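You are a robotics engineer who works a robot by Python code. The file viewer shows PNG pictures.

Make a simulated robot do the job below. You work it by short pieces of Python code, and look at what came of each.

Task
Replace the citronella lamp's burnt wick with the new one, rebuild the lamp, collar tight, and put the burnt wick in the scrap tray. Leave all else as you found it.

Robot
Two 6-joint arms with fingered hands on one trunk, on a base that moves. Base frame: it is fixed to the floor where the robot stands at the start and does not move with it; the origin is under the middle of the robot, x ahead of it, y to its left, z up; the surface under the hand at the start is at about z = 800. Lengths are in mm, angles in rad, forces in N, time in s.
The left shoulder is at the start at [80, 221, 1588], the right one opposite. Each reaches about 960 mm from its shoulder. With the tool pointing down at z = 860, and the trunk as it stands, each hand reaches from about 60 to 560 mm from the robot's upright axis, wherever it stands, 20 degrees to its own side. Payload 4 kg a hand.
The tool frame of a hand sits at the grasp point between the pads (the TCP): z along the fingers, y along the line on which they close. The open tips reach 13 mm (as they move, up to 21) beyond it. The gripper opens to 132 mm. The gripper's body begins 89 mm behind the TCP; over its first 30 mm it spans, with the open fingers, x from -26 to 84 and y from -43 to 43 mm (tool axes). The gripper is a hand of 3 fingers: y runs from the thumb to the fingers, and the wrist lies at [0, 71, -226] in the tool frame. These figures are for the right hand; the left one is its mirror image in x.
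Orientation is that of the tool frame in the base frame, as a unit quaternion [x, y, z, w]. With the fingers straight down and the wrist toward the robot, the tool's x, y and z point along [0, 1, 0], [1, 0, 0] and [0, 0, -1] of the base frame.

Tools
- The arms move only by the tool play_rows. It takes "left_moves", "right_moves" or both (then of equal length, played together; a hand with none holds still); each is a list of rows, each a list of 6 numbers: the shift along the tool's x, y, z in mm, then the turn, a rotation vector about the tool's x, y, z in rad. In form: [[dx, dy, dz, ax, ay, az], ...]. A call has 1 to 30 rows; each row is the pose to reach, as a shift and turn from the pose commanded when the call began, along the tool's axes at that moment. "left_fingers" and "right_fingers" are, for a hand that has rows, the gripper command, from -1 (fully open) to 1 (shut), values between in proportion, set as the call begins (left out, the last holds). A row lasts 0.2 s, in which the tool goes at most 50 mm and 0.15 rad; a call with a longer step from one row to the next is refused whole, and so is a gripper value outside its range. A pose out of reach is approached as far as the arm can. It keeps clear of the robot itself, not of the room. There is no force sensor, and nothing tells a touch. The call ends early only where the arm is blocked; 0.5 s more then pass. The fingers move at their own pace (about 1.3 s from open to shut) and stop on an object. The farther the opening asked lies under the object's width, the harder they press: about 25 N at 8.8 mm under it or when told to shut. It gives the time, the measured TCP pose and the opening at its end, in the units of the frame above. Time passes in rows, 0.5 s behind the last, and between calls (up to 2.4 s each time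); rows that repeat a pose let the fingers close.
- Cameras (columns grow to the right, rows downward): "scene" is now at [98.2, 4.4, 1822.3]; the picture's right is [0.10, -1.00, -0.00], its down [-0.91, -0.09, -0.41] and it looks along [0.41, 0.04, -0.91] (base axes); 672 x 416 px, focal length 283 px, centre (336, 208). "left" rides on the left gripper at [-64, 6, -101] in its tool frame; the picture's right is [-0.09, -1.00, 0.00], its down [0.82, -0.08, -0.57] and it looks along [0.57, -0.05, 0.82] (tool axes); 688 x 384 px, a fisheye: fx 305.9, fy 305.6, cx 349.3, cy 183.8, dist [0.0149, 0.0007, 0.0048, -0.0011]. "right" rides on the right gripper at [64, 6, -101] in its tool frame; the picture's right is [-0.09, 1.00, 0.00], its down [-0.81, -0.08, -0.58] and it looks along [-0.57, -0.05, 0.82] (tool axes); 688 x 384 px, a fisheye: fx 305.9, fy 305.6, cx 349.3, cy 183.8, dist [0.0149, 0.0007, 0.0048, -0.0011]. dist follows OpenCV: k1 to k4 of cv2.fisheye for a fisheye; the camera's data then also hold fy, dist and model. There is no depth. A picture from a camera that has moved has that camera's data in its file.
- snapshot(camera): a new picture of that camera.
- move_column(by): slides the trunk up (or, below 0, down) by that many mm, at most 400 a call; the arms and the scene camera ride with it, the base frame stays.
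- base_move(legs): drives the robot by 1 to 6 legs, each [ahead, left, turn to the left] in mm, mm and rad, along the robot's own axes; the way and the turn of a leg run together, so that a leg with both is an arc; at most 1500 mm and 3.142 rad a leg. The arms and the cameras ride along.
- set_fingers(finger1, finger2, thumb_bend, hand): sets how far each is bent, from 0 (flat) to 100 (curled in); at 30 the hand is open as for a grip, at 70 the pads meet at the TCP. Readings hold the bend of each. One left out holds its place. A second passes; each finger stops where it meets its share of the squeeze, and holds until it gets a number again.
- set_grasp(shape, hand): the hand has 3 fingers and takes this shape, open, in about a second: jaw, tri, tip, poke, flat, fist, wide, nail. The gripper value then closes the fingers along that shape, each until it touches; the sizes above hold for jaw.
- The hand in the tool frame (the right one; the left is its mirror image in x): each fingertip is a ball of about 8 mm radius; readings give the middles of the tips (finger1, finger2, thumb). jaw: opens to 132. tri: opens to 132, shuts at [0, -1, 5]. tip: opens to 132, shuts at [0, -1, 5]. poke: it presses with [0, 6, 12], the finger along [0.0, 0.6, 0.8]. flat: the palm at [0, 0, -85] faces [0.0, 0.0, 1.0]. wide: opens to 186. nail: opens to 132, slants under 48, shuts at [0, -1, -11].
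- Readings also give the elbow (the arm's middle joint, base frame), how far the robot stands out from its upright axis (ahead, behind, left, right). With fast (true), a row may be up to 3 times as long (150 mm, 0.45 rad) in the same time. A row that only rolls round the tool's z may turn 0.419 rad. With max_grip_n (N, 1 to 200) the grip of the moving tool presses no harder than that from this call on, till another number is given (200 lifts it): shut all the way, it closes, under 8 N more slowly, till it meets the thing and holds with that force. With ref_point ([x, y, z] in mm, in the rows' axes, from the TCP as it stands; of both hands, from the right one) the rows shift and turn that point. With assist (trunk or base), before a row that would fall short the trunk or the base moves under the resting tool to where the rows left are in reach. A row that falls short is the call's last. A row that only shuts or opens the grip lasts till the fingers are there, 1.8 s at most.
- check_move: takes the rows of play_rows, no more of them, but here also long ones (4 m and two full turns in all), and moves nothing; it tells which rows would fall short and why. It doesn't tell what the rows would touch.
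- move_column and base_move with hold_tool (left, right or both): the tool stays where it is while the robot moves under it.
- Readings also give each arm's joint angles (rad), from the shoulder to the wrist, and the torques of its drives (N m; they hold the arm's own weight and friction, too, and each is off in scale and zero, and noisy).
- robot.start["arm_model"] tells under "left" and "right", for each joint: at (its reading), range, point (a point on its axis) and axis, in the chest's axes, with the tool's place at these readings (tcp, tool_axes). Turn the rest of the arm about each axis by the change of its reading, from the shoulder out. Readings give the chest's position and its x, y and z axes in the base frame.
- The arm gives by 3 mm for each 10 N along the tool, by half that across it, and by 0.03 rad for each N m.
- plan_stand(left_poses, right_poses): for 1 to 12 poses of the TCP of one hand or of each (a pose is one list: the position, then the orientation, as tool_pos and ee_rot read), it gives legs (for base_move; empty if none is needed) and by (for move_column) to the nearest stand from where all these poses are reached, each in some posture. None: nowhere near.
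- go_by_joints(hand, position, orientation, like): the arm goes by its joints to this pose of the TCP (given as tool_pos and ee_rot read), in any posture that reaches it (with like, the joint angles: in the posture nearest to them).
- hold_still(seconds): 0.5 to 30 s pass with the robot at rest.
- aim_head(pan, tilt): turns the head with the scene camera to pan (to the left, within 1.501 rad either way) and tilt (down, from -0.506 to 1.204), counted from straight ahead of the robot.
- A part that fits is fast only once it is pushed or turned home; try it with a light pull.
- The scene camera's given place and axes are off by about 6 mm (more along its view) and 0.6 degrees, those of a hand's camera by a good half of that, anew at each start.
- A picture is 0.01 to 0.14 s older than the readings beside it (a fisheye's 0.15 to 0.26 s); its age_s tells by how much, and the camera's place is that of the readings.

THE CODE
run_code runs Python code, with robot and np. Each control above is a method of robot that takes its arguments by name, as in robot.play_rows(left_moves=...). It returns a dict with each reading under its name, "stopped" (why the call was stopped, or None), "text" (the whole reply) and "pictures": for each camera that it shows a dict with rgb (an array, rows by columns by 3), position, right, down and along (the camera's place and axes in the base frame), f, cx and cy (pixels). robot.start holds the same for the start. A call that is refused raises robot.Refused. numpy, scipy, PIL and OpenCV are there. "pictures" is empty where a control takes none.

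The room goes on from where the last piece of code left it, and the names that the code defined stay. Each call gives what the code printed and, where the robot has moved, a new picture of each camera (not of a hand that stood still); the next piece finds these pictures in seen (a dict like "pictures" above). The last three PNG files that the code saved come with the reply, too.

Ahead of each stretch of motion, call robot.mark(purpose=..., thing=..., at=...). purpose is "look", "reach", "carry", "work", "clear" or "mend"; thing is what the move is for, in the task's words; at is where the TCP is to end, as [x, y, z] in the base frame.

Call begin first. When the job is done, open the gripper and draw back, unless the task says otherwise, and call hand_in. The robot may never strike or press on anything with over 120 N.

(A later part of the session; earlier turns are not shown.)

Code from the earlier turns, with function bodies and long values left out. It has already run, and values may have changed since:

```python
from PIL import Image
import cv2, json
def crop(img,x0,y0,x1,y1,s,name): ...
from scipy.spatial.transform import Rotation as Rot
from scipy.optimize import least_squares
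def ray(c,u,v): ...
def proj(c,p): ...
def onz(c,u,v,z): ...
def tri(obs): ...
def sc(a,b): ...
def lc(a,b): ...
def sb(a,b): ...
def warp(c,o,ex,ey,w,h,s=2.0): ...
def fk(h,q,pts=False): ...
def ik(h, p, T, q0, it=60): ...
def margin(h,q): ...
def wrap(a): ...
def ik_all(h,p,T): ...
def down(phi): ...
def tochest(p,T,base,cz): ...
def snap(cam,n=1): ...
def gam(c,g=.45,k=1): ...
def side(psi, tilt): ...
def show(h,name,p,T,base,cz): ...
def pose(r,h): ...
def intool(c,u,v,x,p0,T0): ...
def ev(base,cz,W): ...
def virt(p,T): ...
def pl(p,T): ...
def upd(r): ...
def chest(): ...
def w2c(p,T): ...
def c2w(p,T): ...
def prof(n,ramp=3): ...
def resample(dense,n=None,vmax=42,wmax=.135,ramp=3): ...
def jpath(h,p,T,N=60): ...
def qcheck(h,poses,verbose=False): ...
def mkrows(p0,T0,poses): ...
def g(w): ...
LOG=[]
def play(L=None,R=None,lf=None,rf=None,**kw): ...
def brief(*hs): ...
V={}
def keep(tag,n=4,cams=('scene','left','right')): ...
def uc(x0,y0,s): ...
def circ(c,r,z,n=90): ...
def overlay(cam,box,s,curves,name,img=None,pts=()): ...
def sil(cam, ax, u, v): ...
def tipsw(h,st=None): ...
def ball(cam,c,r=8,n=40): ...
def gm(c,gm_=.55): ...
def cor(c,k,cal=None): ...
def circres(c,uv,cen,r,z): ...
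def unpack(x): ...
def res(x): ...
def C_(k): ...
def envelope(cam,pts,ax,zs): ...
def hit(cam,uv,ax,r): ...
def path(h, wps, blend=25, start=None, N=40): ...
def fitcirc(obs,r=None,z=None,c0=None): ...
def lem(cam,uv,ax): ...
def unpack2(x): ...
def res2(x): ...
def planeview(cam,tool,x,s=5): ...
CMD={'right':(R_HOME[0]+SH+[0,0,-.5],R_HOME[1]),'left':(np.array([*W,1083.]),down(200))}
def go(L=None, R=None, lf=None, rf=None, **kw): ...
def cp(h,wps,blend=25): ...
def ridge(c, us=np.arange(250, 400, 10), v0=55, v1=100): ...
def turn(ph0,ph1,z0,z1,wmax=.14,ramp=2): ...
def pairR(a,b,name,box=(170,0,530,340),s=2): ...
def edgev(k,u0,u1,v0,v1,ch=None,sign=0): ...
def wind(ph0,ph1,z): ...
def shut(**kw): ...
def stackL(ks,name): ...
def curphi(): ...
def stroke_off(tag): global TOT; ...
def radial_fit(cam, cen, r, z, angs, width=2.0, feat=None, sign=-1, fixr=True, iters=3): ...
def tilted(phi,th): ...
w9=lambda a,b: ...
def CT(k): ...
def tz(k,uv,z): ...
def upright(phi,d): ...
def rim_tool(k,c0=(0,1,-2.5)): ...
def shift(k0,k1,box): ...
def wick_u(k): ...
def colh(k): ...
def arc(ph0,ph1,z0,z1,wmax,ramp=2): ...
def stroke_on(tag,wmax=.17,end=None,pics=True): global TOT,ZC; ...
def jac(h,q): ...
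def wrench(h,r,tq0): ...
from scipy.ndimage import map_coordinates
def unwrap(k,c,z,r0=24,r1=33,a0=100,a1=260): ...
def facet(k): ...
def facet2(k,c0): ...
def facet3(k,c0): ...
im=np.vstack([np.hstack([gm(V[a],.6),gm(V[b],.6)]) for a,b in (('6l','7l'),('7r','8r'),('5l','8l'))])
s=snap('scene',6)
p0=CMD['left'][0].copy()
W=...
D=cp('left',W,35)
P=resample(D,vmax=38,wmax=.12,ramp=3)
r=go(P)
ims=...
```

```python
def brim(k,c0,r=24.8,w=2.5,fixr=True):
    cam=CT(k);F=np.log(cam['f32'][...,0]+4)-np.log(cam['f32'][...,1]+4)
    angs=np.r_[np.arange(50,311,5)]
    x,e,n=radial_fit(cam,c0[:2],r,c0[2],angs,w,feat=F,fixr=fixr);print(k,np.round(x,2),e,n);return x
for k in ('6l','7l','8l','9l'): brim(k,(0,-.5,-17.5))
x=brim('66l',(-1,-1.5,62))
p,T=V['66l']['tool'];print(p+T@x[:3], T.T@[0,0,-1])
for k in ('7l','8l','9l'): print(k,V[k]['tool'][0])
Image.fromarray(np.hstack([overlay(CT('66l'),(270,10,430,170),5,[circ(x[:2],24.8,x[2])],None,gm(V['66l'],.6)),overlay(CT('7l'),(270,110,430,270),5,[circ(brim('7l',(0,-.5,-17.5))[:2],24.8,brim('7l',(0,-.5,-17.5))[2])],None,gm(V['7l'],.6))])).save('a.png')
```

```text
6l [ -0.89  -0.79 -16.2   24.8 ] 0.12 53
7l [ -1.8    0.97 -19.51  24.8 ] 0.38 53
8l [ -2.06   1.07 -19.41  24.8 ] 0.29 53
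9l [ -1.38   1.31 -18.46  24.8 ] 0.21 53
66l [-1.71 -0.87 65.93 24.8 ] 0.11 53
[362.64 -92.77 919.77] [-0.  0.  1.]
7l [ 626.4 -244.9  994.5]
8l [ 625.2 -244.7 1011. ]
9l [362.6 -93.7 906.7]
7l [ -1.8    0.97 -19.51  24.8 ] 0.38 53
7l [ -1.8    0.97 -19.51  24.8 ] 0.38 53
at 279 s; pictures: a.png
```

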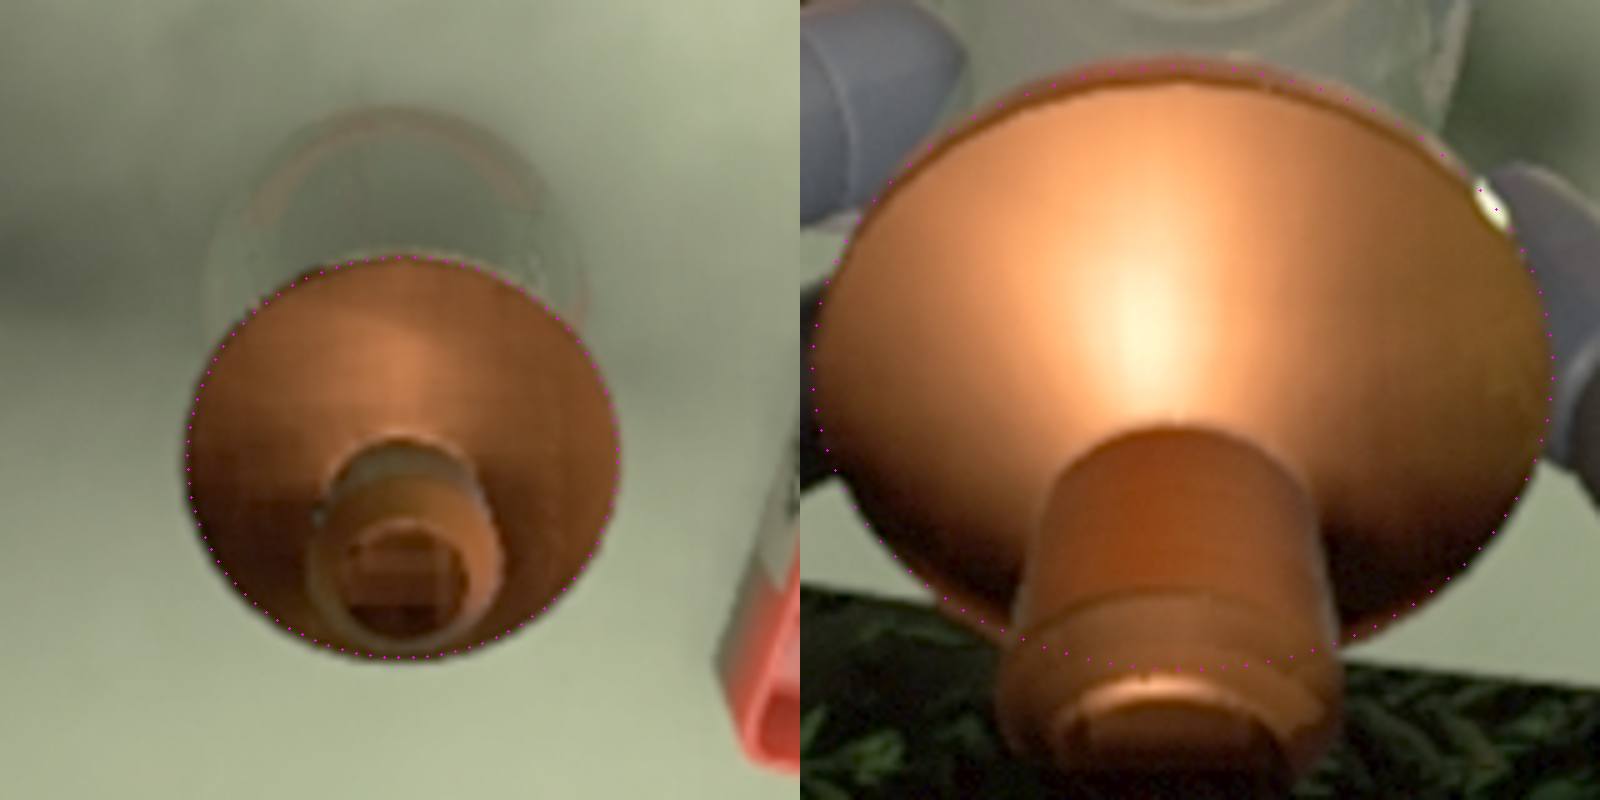

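```python
tgt=np.array([362.4,-90.9,905.0])
P=resample(cp('left',[(np.r_[tgt[:2],960],down(200)),(tgt,down(200))],10),vmax=22,wmax=.1,ramp=2)
print(len(P));r=go(P);keep('67',3,('left',));brief('left');x=brim('67l',(0,-.5,-17.5))
Image.fromarray(np.hstack([gm(V[k],.6)[0:300,200:500] for k in('6l','67l')])).resize((1500,750),Image.BICUBIC).save('a.png')
```

```text
6
left off aim [ 2.  -1.8 -0.8] rot deg [ 0.    0.   -0.05]
left [364.4 -92.7 904.2] z [0.0, -0.0, -1.0] phi 200.0 w 79.2 tips [[-12.1, 46.6, 5.0], [11.4, 47.6, 5.6], [-0.2, -47.6, 4.3]] 
   q [-1.11, -0.321, 0.0, 2.173, -0.63, -1.531, -2.066] tq [-0.65, 2.23, -1.25, 8.23, 0.1, 0.16, -0.02]
t 280.7 chest [109.0, -167.6, 1439.6] [109.4, -163.6, 0.306]
67l [ -0.99  -0.03 -19.59  24.8 ] 0.12 53
at 281 s; pictures: scene, left, a.png
```

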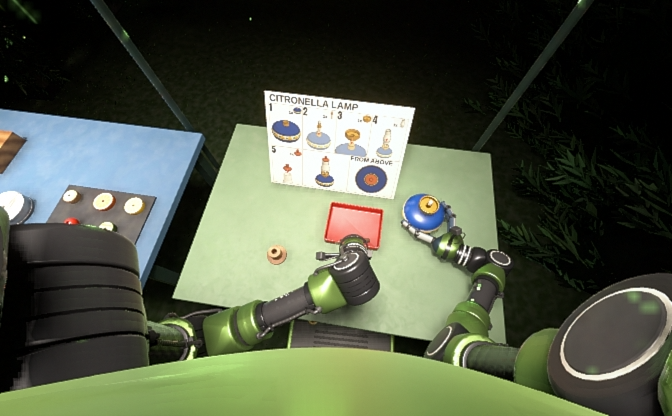

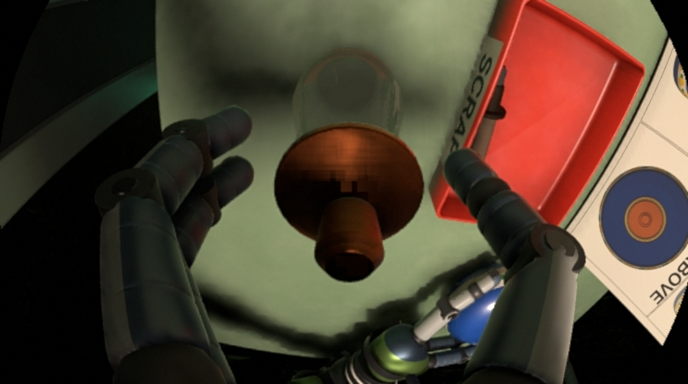

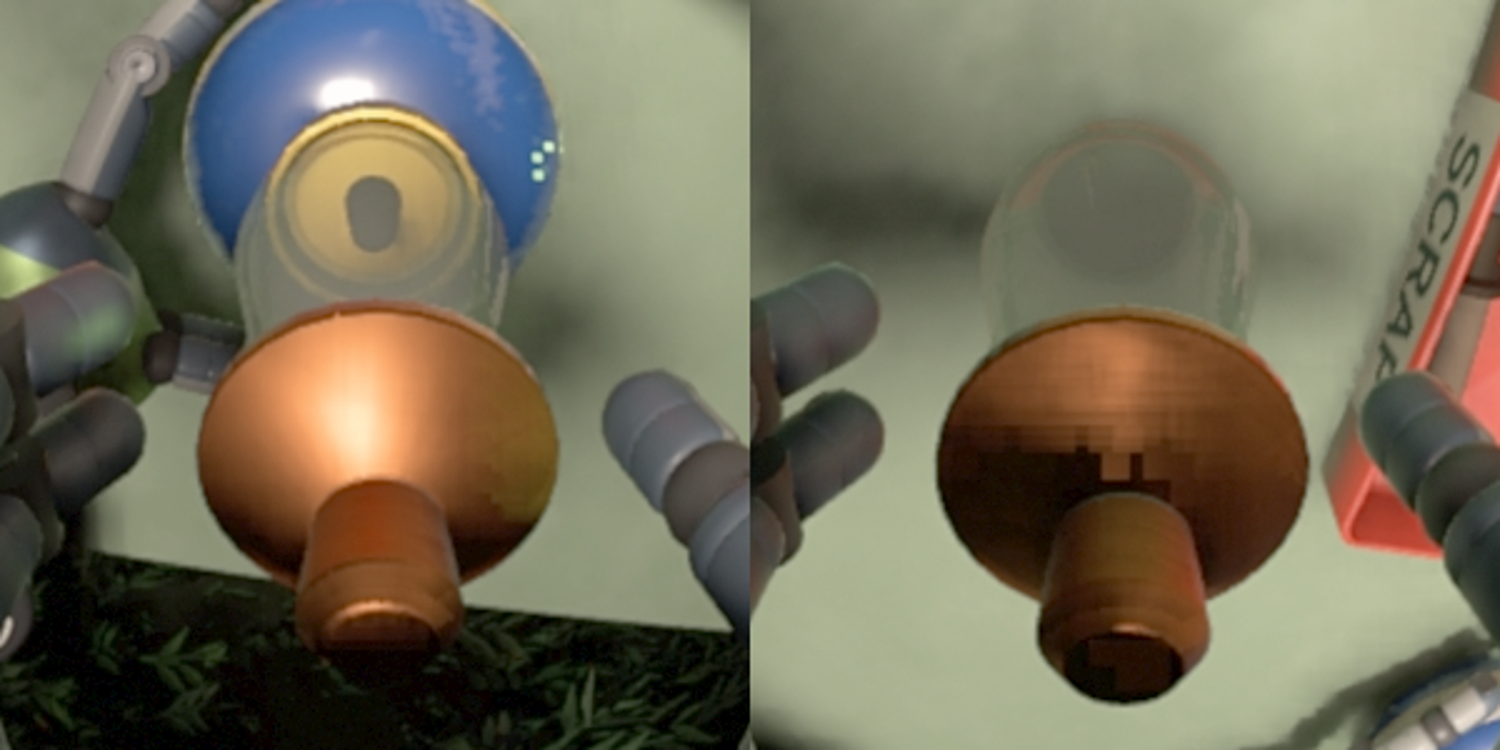

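```python
shut(max_grip_n=18);keep('68',3,('left',));brief('left');x=brim('68l',(0,.5,-19))
Image.fromarray(np.hstack([gm(V[k],.6)[0:300,200:500] for k in('7l','68l')])).resize((1500,750),Image.BICUBIC).save('a.png')
```

```text
left [364.1 -92.9 903.7] z [0.002, -0.001, -1.0] phi 200.0 w 32.3 tips [[-12.5, 25.9, 6.2], [12.6, 24.6, 5.7], [-0.6, -25.6, 4.1]] 
   q [-1.11, -0.321, 0.0, 2.171, -0.63, -1.531, -2.065] tq [-0.43, 3.33, -0.62, 8.18, -0.07, 0.1, 0.05]
t 283.0 chest [109.0, -167.5, 1439.6] [109.4, -163.6, 0.306]
68l [ -0.94   0.13 -20.8   24.8 ] 0.15 53
at 283 s; pictures: scene, left, a.png
```

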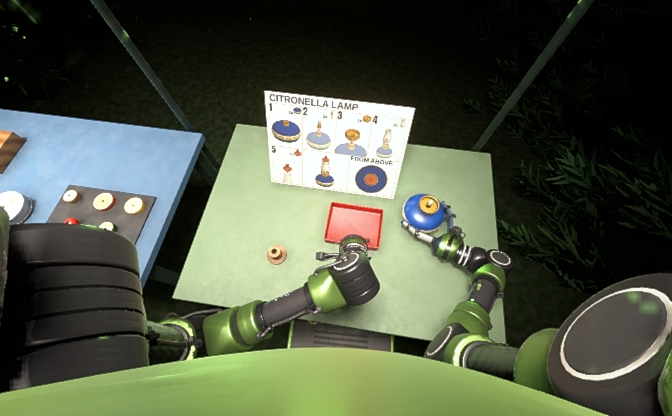

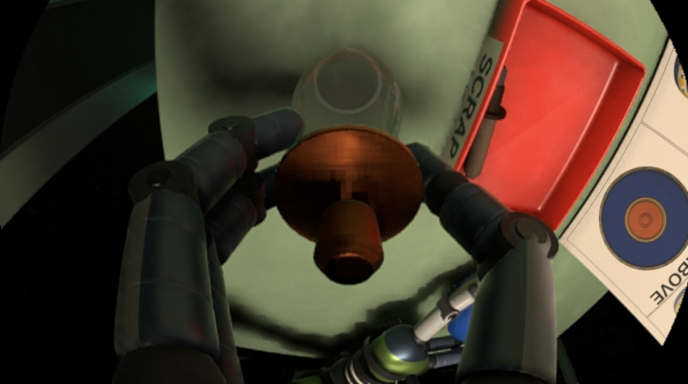

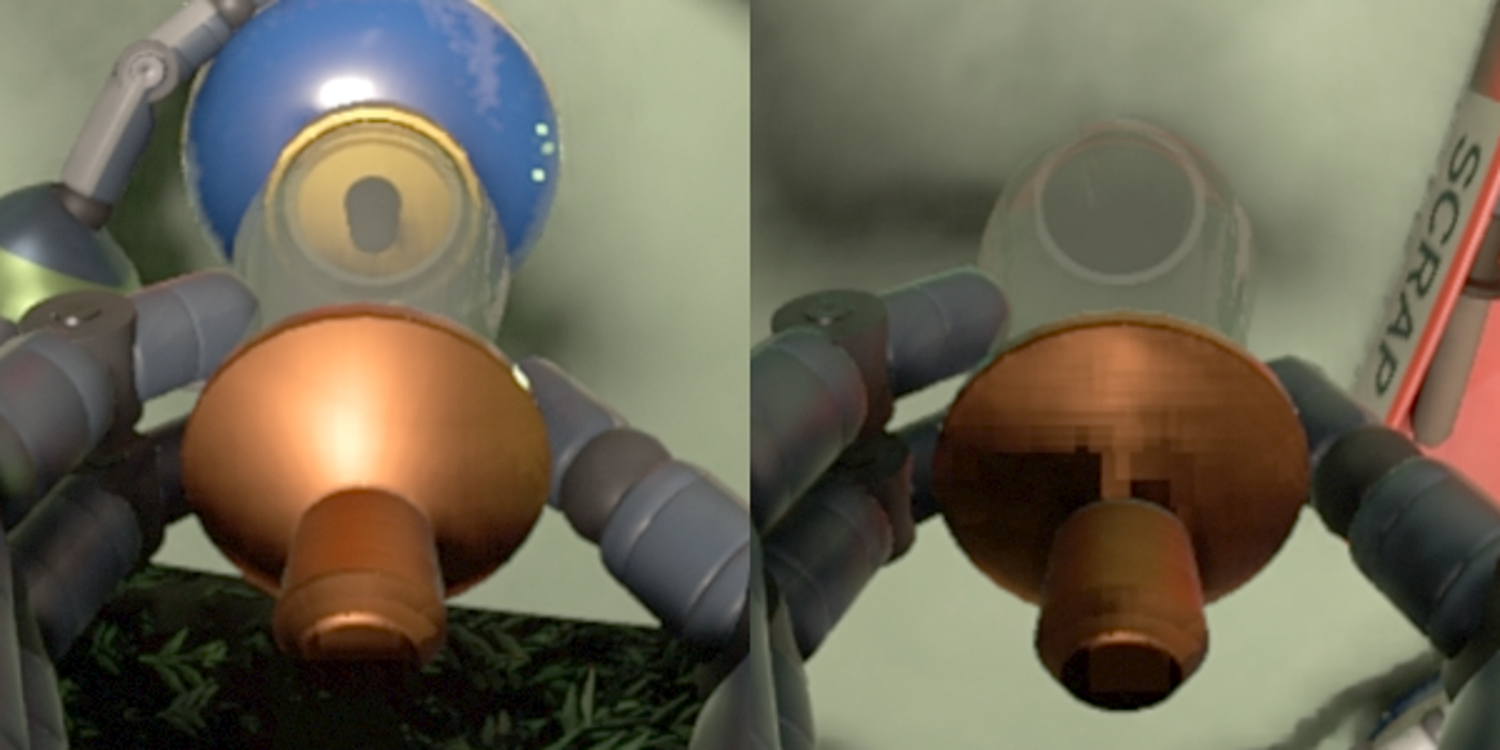

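```python
robot.mark(purpose="carry", thing="chimney", at=[624,-237.3,990])
p0=CMD['left'][0].copy();XC=np.array([624.0,-237.2])
W=[(np.r_[p0[:2],985.],down(200)),(np.array([470.,-152,1050]),down(200)),(np.r_[XC,1062],down(200)),(np.r_[XC,1032],down(200))]
P=resample(cp('left',W,40),vmax=30,wmax=.1,ramp=4)
print(len(P),qcheck('left',P));print([np.round(p[0]).tolist() for p in P])
```

```text
18 0.17098099348902918
[[362.0, -91.0, 911.0], [362.0, -91.0, 922.0], [362.0, -91.0, 940.0], [364.0, -92.0, 963.0], [375.0, -98.0, 988.0], [395.0, -110.0, 1005.0], [418.0, -122.0, 1018.0], [440.0, -135.0, 1032.0], [463.0, -148.0, 1043.0], [487.0, -162.0, 1050.0], [512.0, -175.0, 1053.0], [538.0, -189.0, 1055.0], [563.0, -203.0, 1057.0], [588.0, -217.0, 1059.0], [608.0, -228.0, 1058.0], [620.0, -235.0, 1049.0], [624.0, -237.0, 1038.0], [624.0, -237.0, 1032.0]]
at 283 s; pictures: none, as the robot has not moved
```

```python
r=go(P);print(r['stopped']);keep('69',5);brief('left');x=brim('69l',(0,.5,-20))
Image.fromarray(np.hstack([gm(V[k],.6)[0:200,260:440] for k in('8l','69l')])).resize((1440,800),Image.BICUBIC).save('a.png')
```

```text
left off aim [ 2.  -1.7  0.9] rot deg [ 0.    0.   -0.05]
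None
left [ 626.  -238.9 1032.9] z [0.0, -0.0, -1.0] phi 200.0 w 33.0 tips [[-11.7, 25.5, 5.4], [11.9, 24.1, 5.4], [-0.6, -25.6, 4.1]] 
   q [-0.949, 0.545, 0.0, 1.494, -0.571, -1.6, -2.295] tq [-0.39, 20.22, -1.11, 8.67, -0.02, 0.13, -0.03]
t 287.7 chest [110.6, -168.4, 1440.1] [109.4, -163.6, 0.306]
69l [ -2.09   1.69 -22.37  24.8 ] 0.17 53
at 288 s; pictures: scene, left, a.png
```

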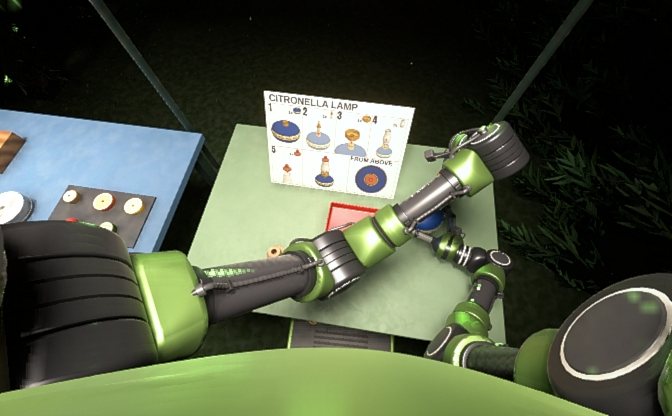

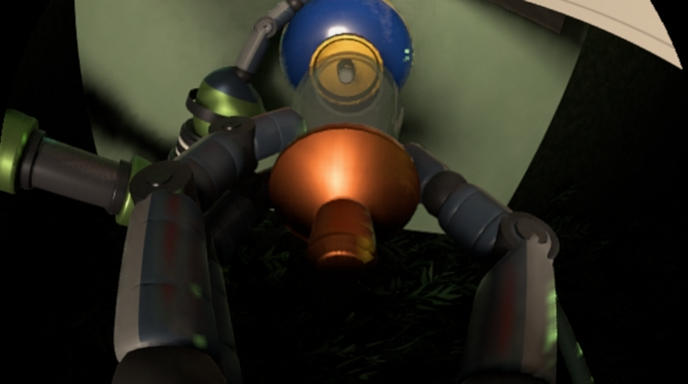

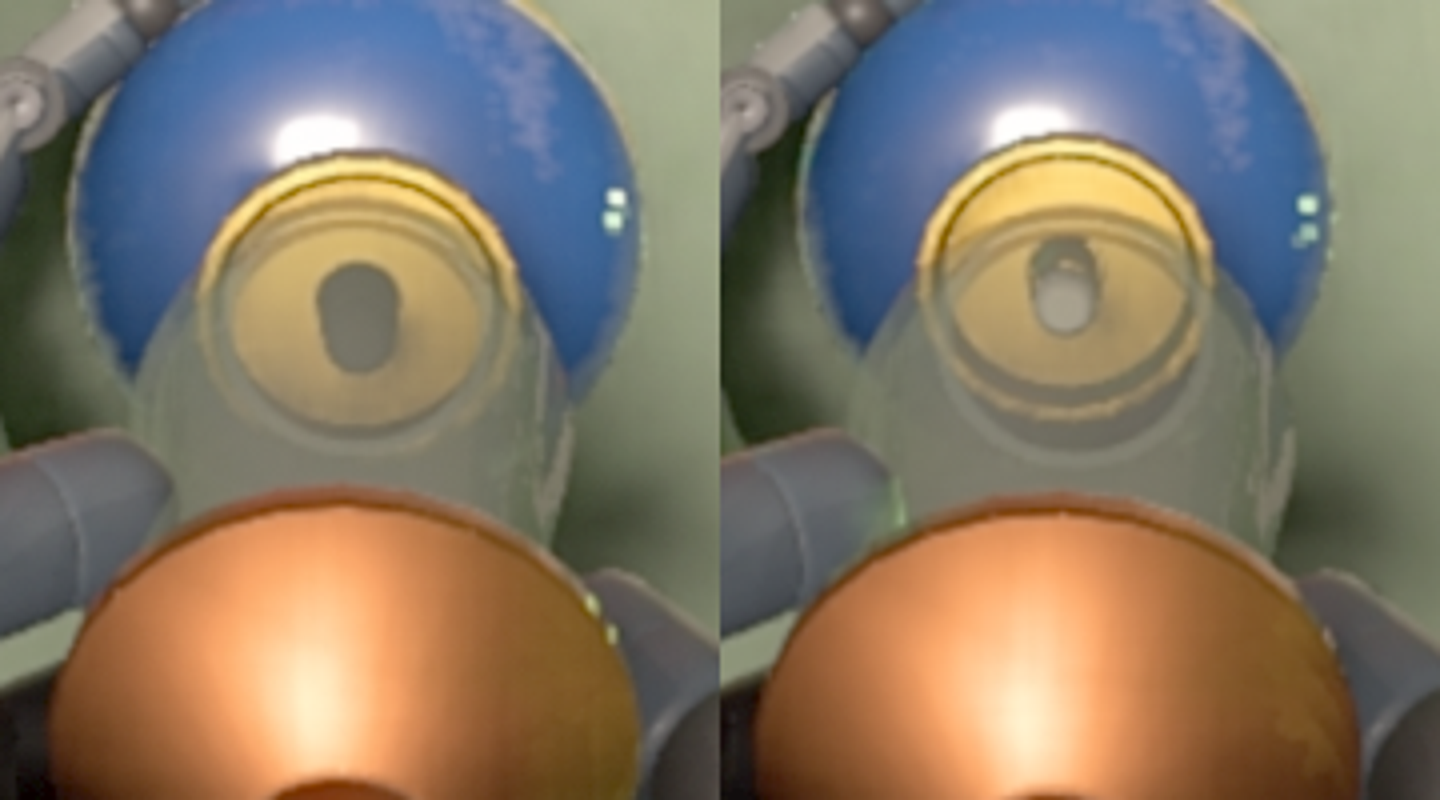

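```python
ims=[]
for k in ('68l','8l','69l'):
    A=V[k]['f32'];L=np.log(A+4).mean(2)[25:135,295:400]
    H=L-cv2.GaussianBlur(L,(0,0),4);H=np.clip(128+H*700,0,255).astype(np.uint8)
    im=np.array(Image.fromarray(H).resize((105*6,110*6),Image.BICUBIC).convert('RGB'))
    for u in range(300,400,10): cv2.line(im,((u-295)*6+3,0),((u-295)*6+3,8),(255,0,0));cv2.putText(im,str(u),((u-295)*6-10,20),0,.35,(255,0,0))
    for v in range(30,135,10): cv2.line(im,(0,(v-25)*6+3),(8,(v-25)*6+3),(255,0,0));cv2.putText(im,str(v),(10,(v-25)*6+6),0,.35,(255,0,0))
    ims.append(im)
Image.fromarray(np.hstack(ims)).save('a.png')
Image.fromarray(np.hstack([gm(V[k],.6)[100:300,250:450] for k in('68l','69l')])).resize((1600,800),Image.BICUBIC).save('b.png')
```

```text
at 288 s; pictures: a.png, b.png
```

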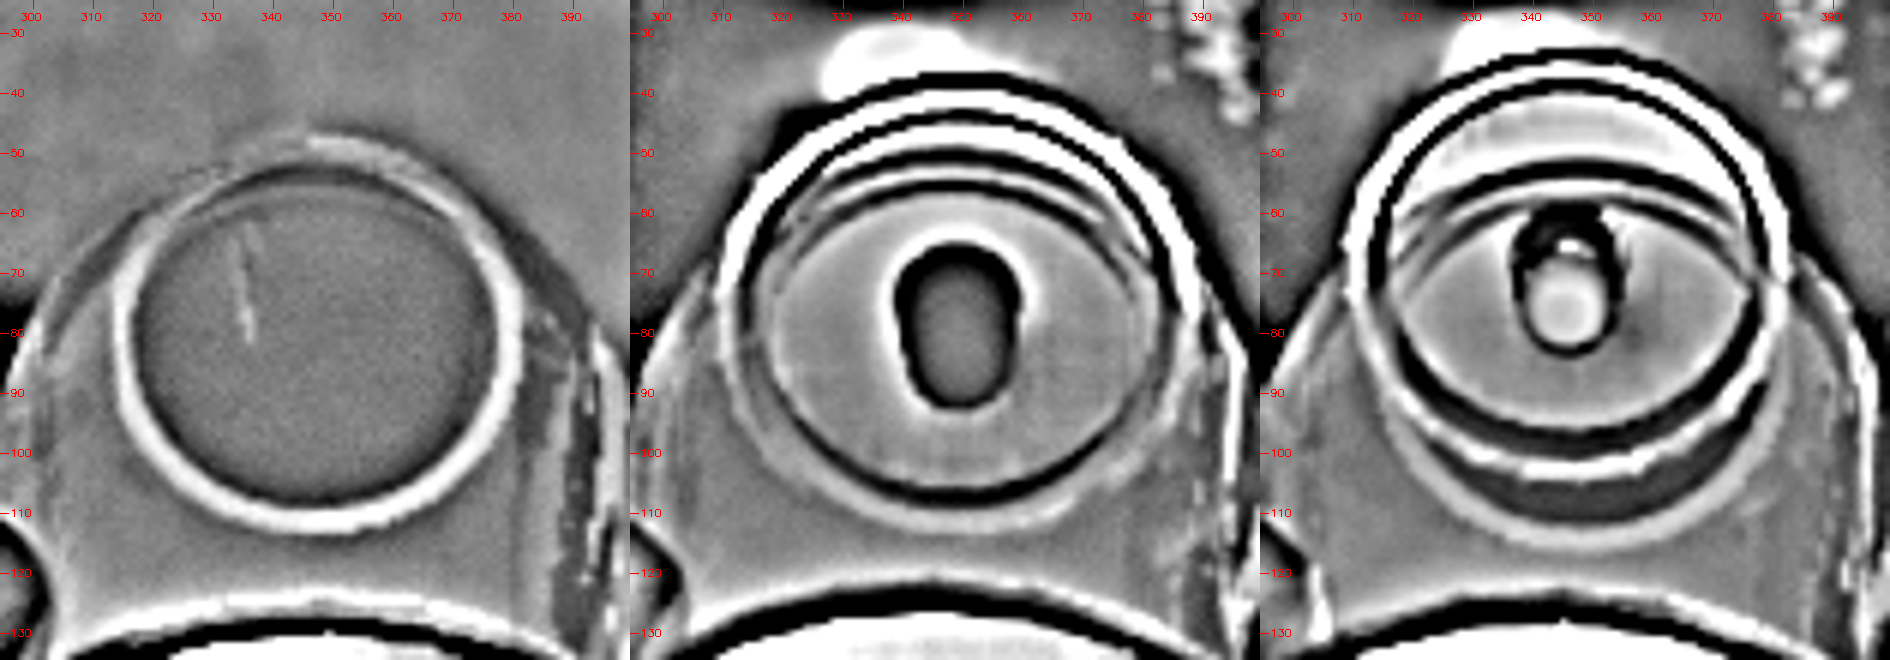

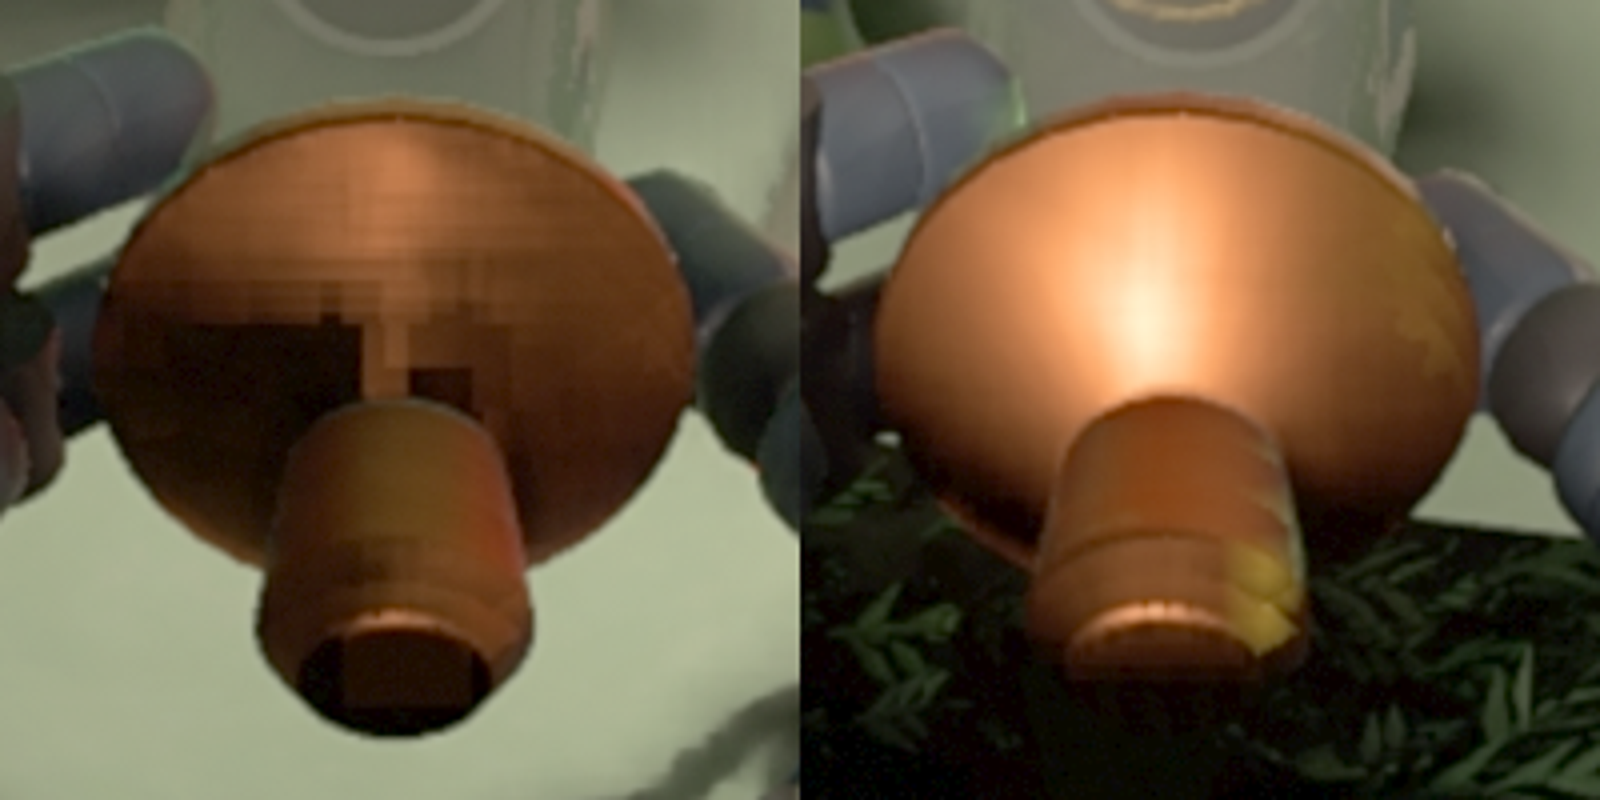

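```python
def ridgefit(k,cen,r,z,angs,w=2.0,free='r',feat=None,iters=4):
    cam=CT(k);L=np.log(V[k]['f32']+4).mean(2) if feat is None else feat
    F=cv2.GaussianBlur(L,(0,0),.8)-cv2.GaussianBlur(L,(0,0),2.5)
    x=np.array([cen[0],cen[1],z,r],float)
    for it in range(iters):
        obs=[]
        for a in np.radians(angs):
            rr=x[3]+np.linspace(-w,w,61);uv=proj(cam,np.c_[x[0]+rr*np.cos(a),x[1]+rr*np.sin(a),np.full(61,x[2])])
            v=map_coordinates(F,[uv[:,1],uv[:,0]],order=3);i=np.argmax(v)
            if 1<i<59: obs.append(uv[i])
        def f(y):
            zz=y[2] if free=='z' else z;rr=y[2] if free=='r' else r
            return [np.linalg.norm(onz(cam,*uv,zz)[:2]-y[:2])-rr for uv in obs]+[1e-6*y[2]]
        s=least_squares(f,[x[0],x[1],x[2] if free=='z' else x[3]],loss='soft_l1',f_scale=.15)
        x=np.array([s.x[0],s.x[1],s.x[2] if free=='z' else z,s.x[2] if free=='r' else r])
    print(k,np.round(x,2),round(float(np.median(np.abs(s.fun))),2),len(obs));return x
f68=ridgefit('68l',(0,0),23.5,105.5,np.arange(-110,111,4))
f69=ridgefit('69l',(2,0),f68[3],105.0,np.arange(-75,76,4),1.5,free=None)
f8=ridgefit('8l',(0,0),f68[3],107.5,np.arange(-110,111,4),1.5,free=None)
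c69=ridgefit('69l',(1,0),28,137.6,np.arange(0,360,4),2)
c69z=ridgefit('69l',(1,0),28,137.6,np.arange(0,360,4),2,free='z')
c64=ridgefit('64l',(-1.1,-1.1),28,-1.3,np.arange(100,260,4),2.5)
c8=ridgefit('8l',(1,0),28,115.7,np.arange(70,290,4),2)
overlay(CT('69l'),(295,25,400,135),8,[circ(f69[:2],f69[3],f69[2]),circ(c69[:2],c69[3],c69[2])],'a.png',gm(V['69l'],.6));
p,T=V['69l']['tool'];print(p+T@f69[:3],p+T@c69[:3])
```

```text
68l [ -2.91   1.11 105.5   22.46] 0.06 56
69l [ -0.77   0.09 105.    22.46] 0.06 36
8l [ -1.88   0.11 107.5   22.46] 0.3 42
69l [  1.44  -0.47 137.6   27.96] 0.45 63
69l [  1.4   -0.46 137.5   28.  ] 0.4 61
64l [-1.26 -0.46 -1.3  28.1 ] 0.2 32
8l [  1.65  -0.35 115.7   27.58] 0.32 45
[ 625.65 -238.2   927.9 ] [ 626.93 -240.09  895.3 ]
at 288 s; pictures: a.png
```

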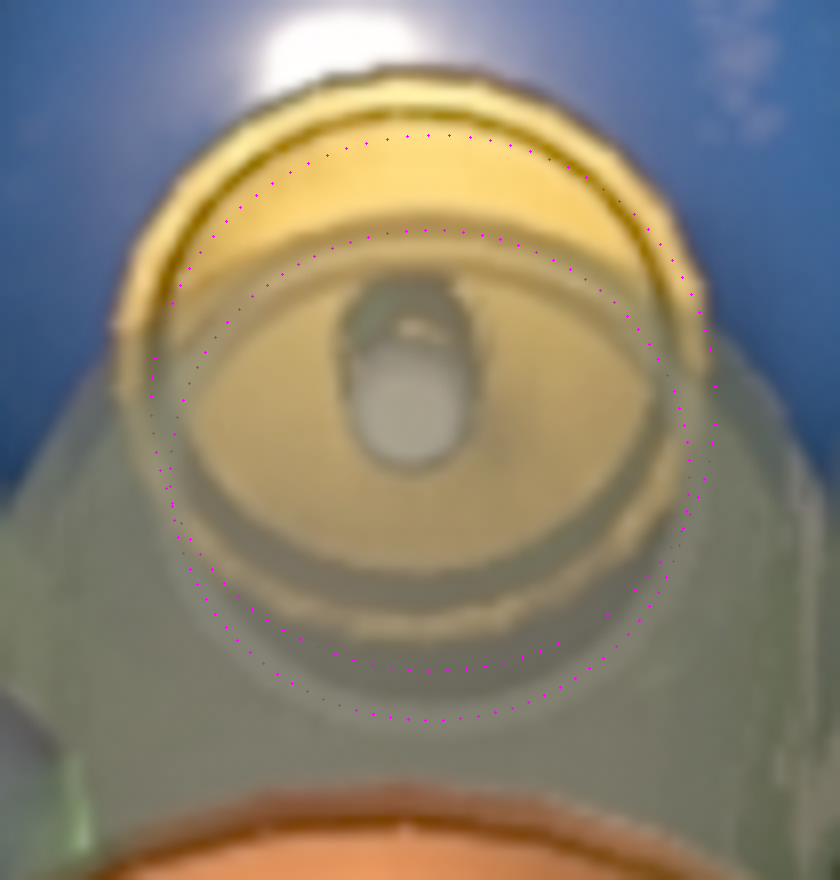

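```python
c69=ridgefit('69l',(-3.5,1.5),28,137.6,np.arange(0,360,4),2)
c69z=ridgefit('69l',c69[:2],28.1,137.6,np.arange(0,360,4),2,free='z')
c8=ridgefit('8l',(-2.5,0),28,115.7,np.arange(70,290,4),2)
c7=ridgefit('7l',(-2.5,0),28,99.2,np.arange(110,250,4),2)
overlay(CT('69l'),(295,25,400,135),8,[circ(f69[:2],f69[3],f69[2]),circ(c69[:2],c69[3],c69[2])],'a.png',gm(V['69l'],.6));
p,T=V['69l']['tool'];print(p+T@f69[:3],p+T@c69[:3])
```

```text
69l [ -2.84   2.08 137.6   27.67] 0.13 90
69l [ -1.91   2.02 141.31  28.1 ] 0.13 90
8l [ -1.99  -0.48 115.7   28.07] 0.07 55
7l [-1.55 -0.15 99.2  28.43] 0.07 35
[ 625.65 -238.2   927.9 ] [ 623.08 -236.94  895.3 ]
at 288 s; pictures: a.png
```

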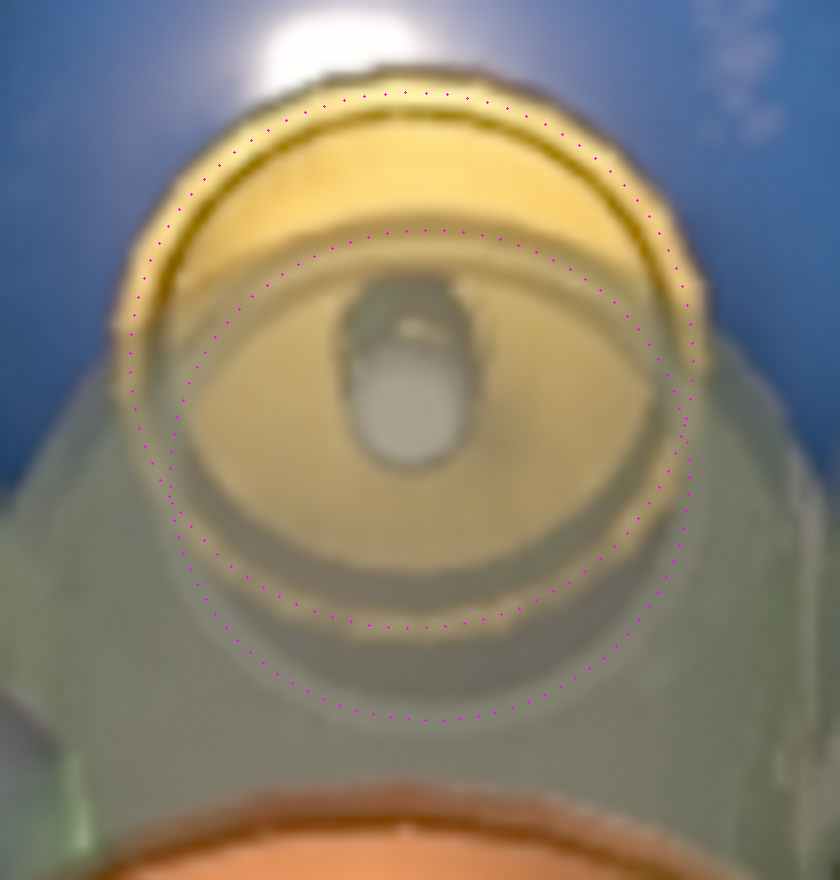

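```python
d=np.array([.019,-.018,1]);d/=np.linalg.norm(d)
Rt=Rot.from_rotvec(np.cross(d,[0,0,1])).as_matrix();TC=down(200)@Rt
print(TC@d)
XC2=XC+(down(200)@np.array([.4,-.2,0]))[:2]
P=resample(cp('left',[(np.r_[XC2,1003.5],TC)]),vmax=10,wmax=.05,ramp=2);print(len(P))
r=go(P);keep('70',5,('left','right'));brief('left')
p,T=V['70l']['tool']
f70=ridgefit('70l',f69[:2],22.46,105.0,np.arange(-70,71,4),1.2,free=None)
c70=ridgefit('70l',(-.7,0),28,p[2]-895.3,np.arange(100,260,4),2)
Image.fromarray(np.hstack([gm(V[k],.6)[20:140,290:410] for k in('8l','70l')])).resize((1440,720),Image.BICUBIC).save('a.png')
Image.fromarray(np.vstack([gm(V[k],.6)[0:70,210:450] for k in('7r','8r','70r')])).resize((1200,1050),Image.BICUBIC).save('b.png')
```

```text
[ 0. -0. -1.]
4
left off aim [ 2.68 -2.09  0.3 ] rot deg [-0.2  -0.27 -0.05]
left [ 627.  -239.6 1003.8] z [-0.019, 0.008, -1.0] phi 200.0 w 33.0 tips [[-11.7, 25.5, 5.4], [11.9, 24.1, 5.4], [-0.6, -25.6, 4.1]] 
   q [-0.946, 0.536, 0.0, 1.421, -0.564, -1.552, -2.264] tq [-1.24, 19.95, -0.87, 9.29, -0.01, 0.27, 0.01]
t 289.0 chest [110.6, -168.4, 1440.1] [109.4, -163.6, 0.306]
70l [ -0.48  -0.37 105.    22.46] 0.16 29
70l [  0.19   0.36 108.5   28.1 ] 0.07 40
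at 289 s; pictures: scene, left, a.png, b.png
```

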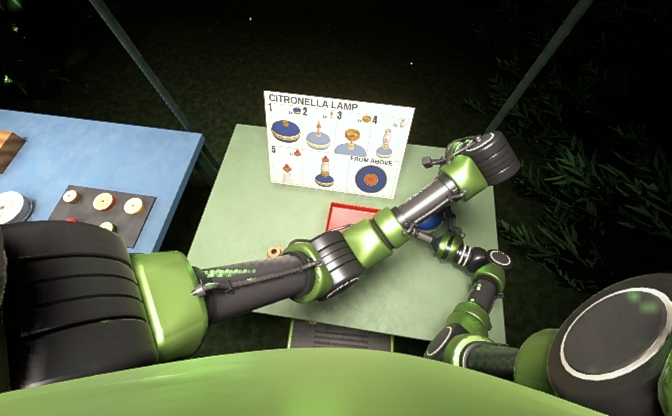

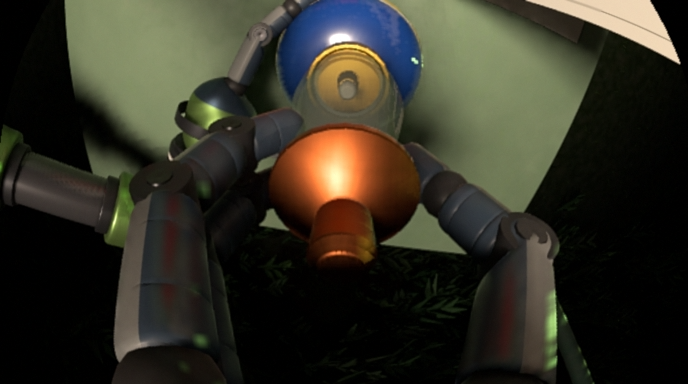

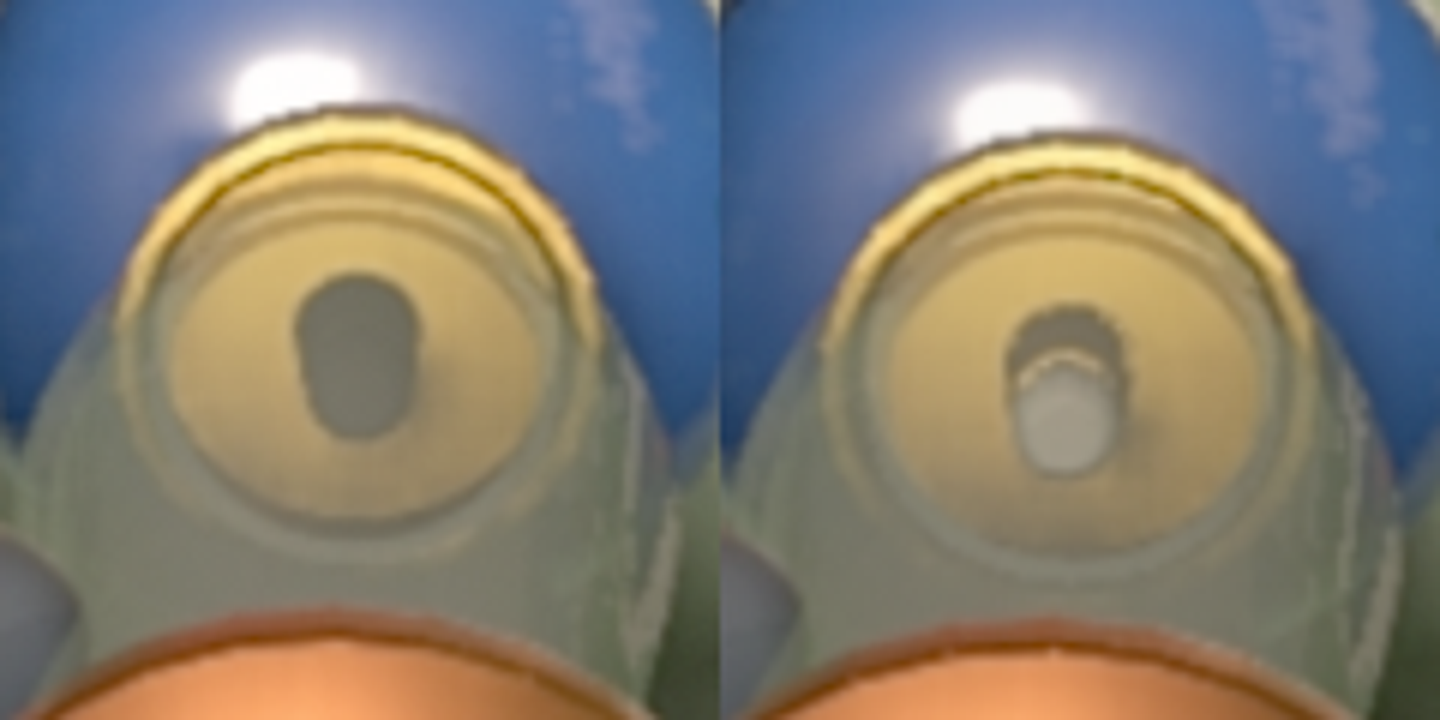

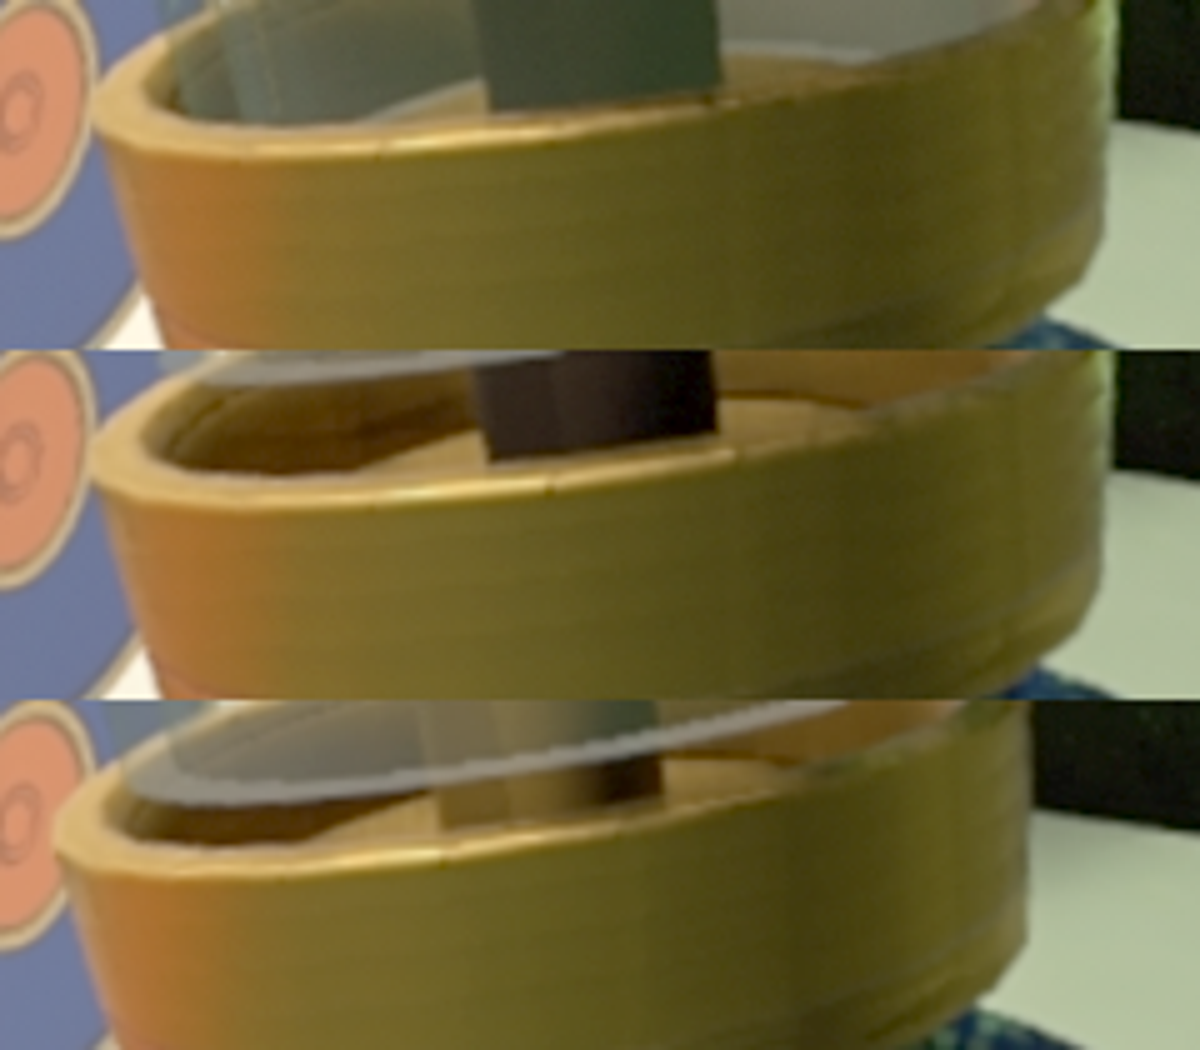

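```python
XC3=XC2+[-.4,-.5]
P=[(np.r_[XC3,z],TC) for z in (1001.5,998,994,990.5,988,986.3)]
r=go(P);print(r['stopped']);keep('71',5,('left','right'));brief('left')
print(wrench('left',r,LOG[-2]['left_joint torques']))
p,T=V['71l']['tool']
c71=ridgefit('71l',(0,0),28.1,p[2]-895.3,np.arange(110,250,4),2);brim('71l',(-2,1.5,-22))
Image.fromarray(np.hstack([gm(V[k],.6)[20:290,260:440] for k in('7l','70l','71l')])).resize((1620,810),Image.BICUBIC).save('a.png')
Image.fromarray(np.vstack([gm(V[k],.6)[0:70,210:450] for k in('6r','7r','71r')])).resize((1200,1050),Image.BICUBIC).save('b.png')
```

```text
left off aim [ 2.08 -2.89  4.7 ] rot deg [-0.27 -0.36 -0.05]
None
left [ 626.  -240.9  991. ] z [-0.017, 0.007, -1.0] phi 200.0 w 33.0 tips [[-12.2, 24.3, 4.2], [11.9, 24.1, 5.4], [-0.6, -25.6, 4.1]] 
   q [-0.949, 0.525, 0.0, 1.398, -0.567, -1.522, -2.243] tq [-1.1, 16.12, -1.38, 5.79, 0.52, 0.18, 0.2]
t 290.6 chest [109.8, -166.9, 1440.1] [109.4, -163.6, 0.306]
(array([ 4.6, -3.1, -9.1]), array([0.49, 0.79, 0.31]))
71l [-0.09 -0.64 95.7  28.51] 0.07 35
71l [ -2.11   1.46 -22.7   24.8 ] 0.27 53
at 291 s; pictures: scene, left, a.png, b.png
```

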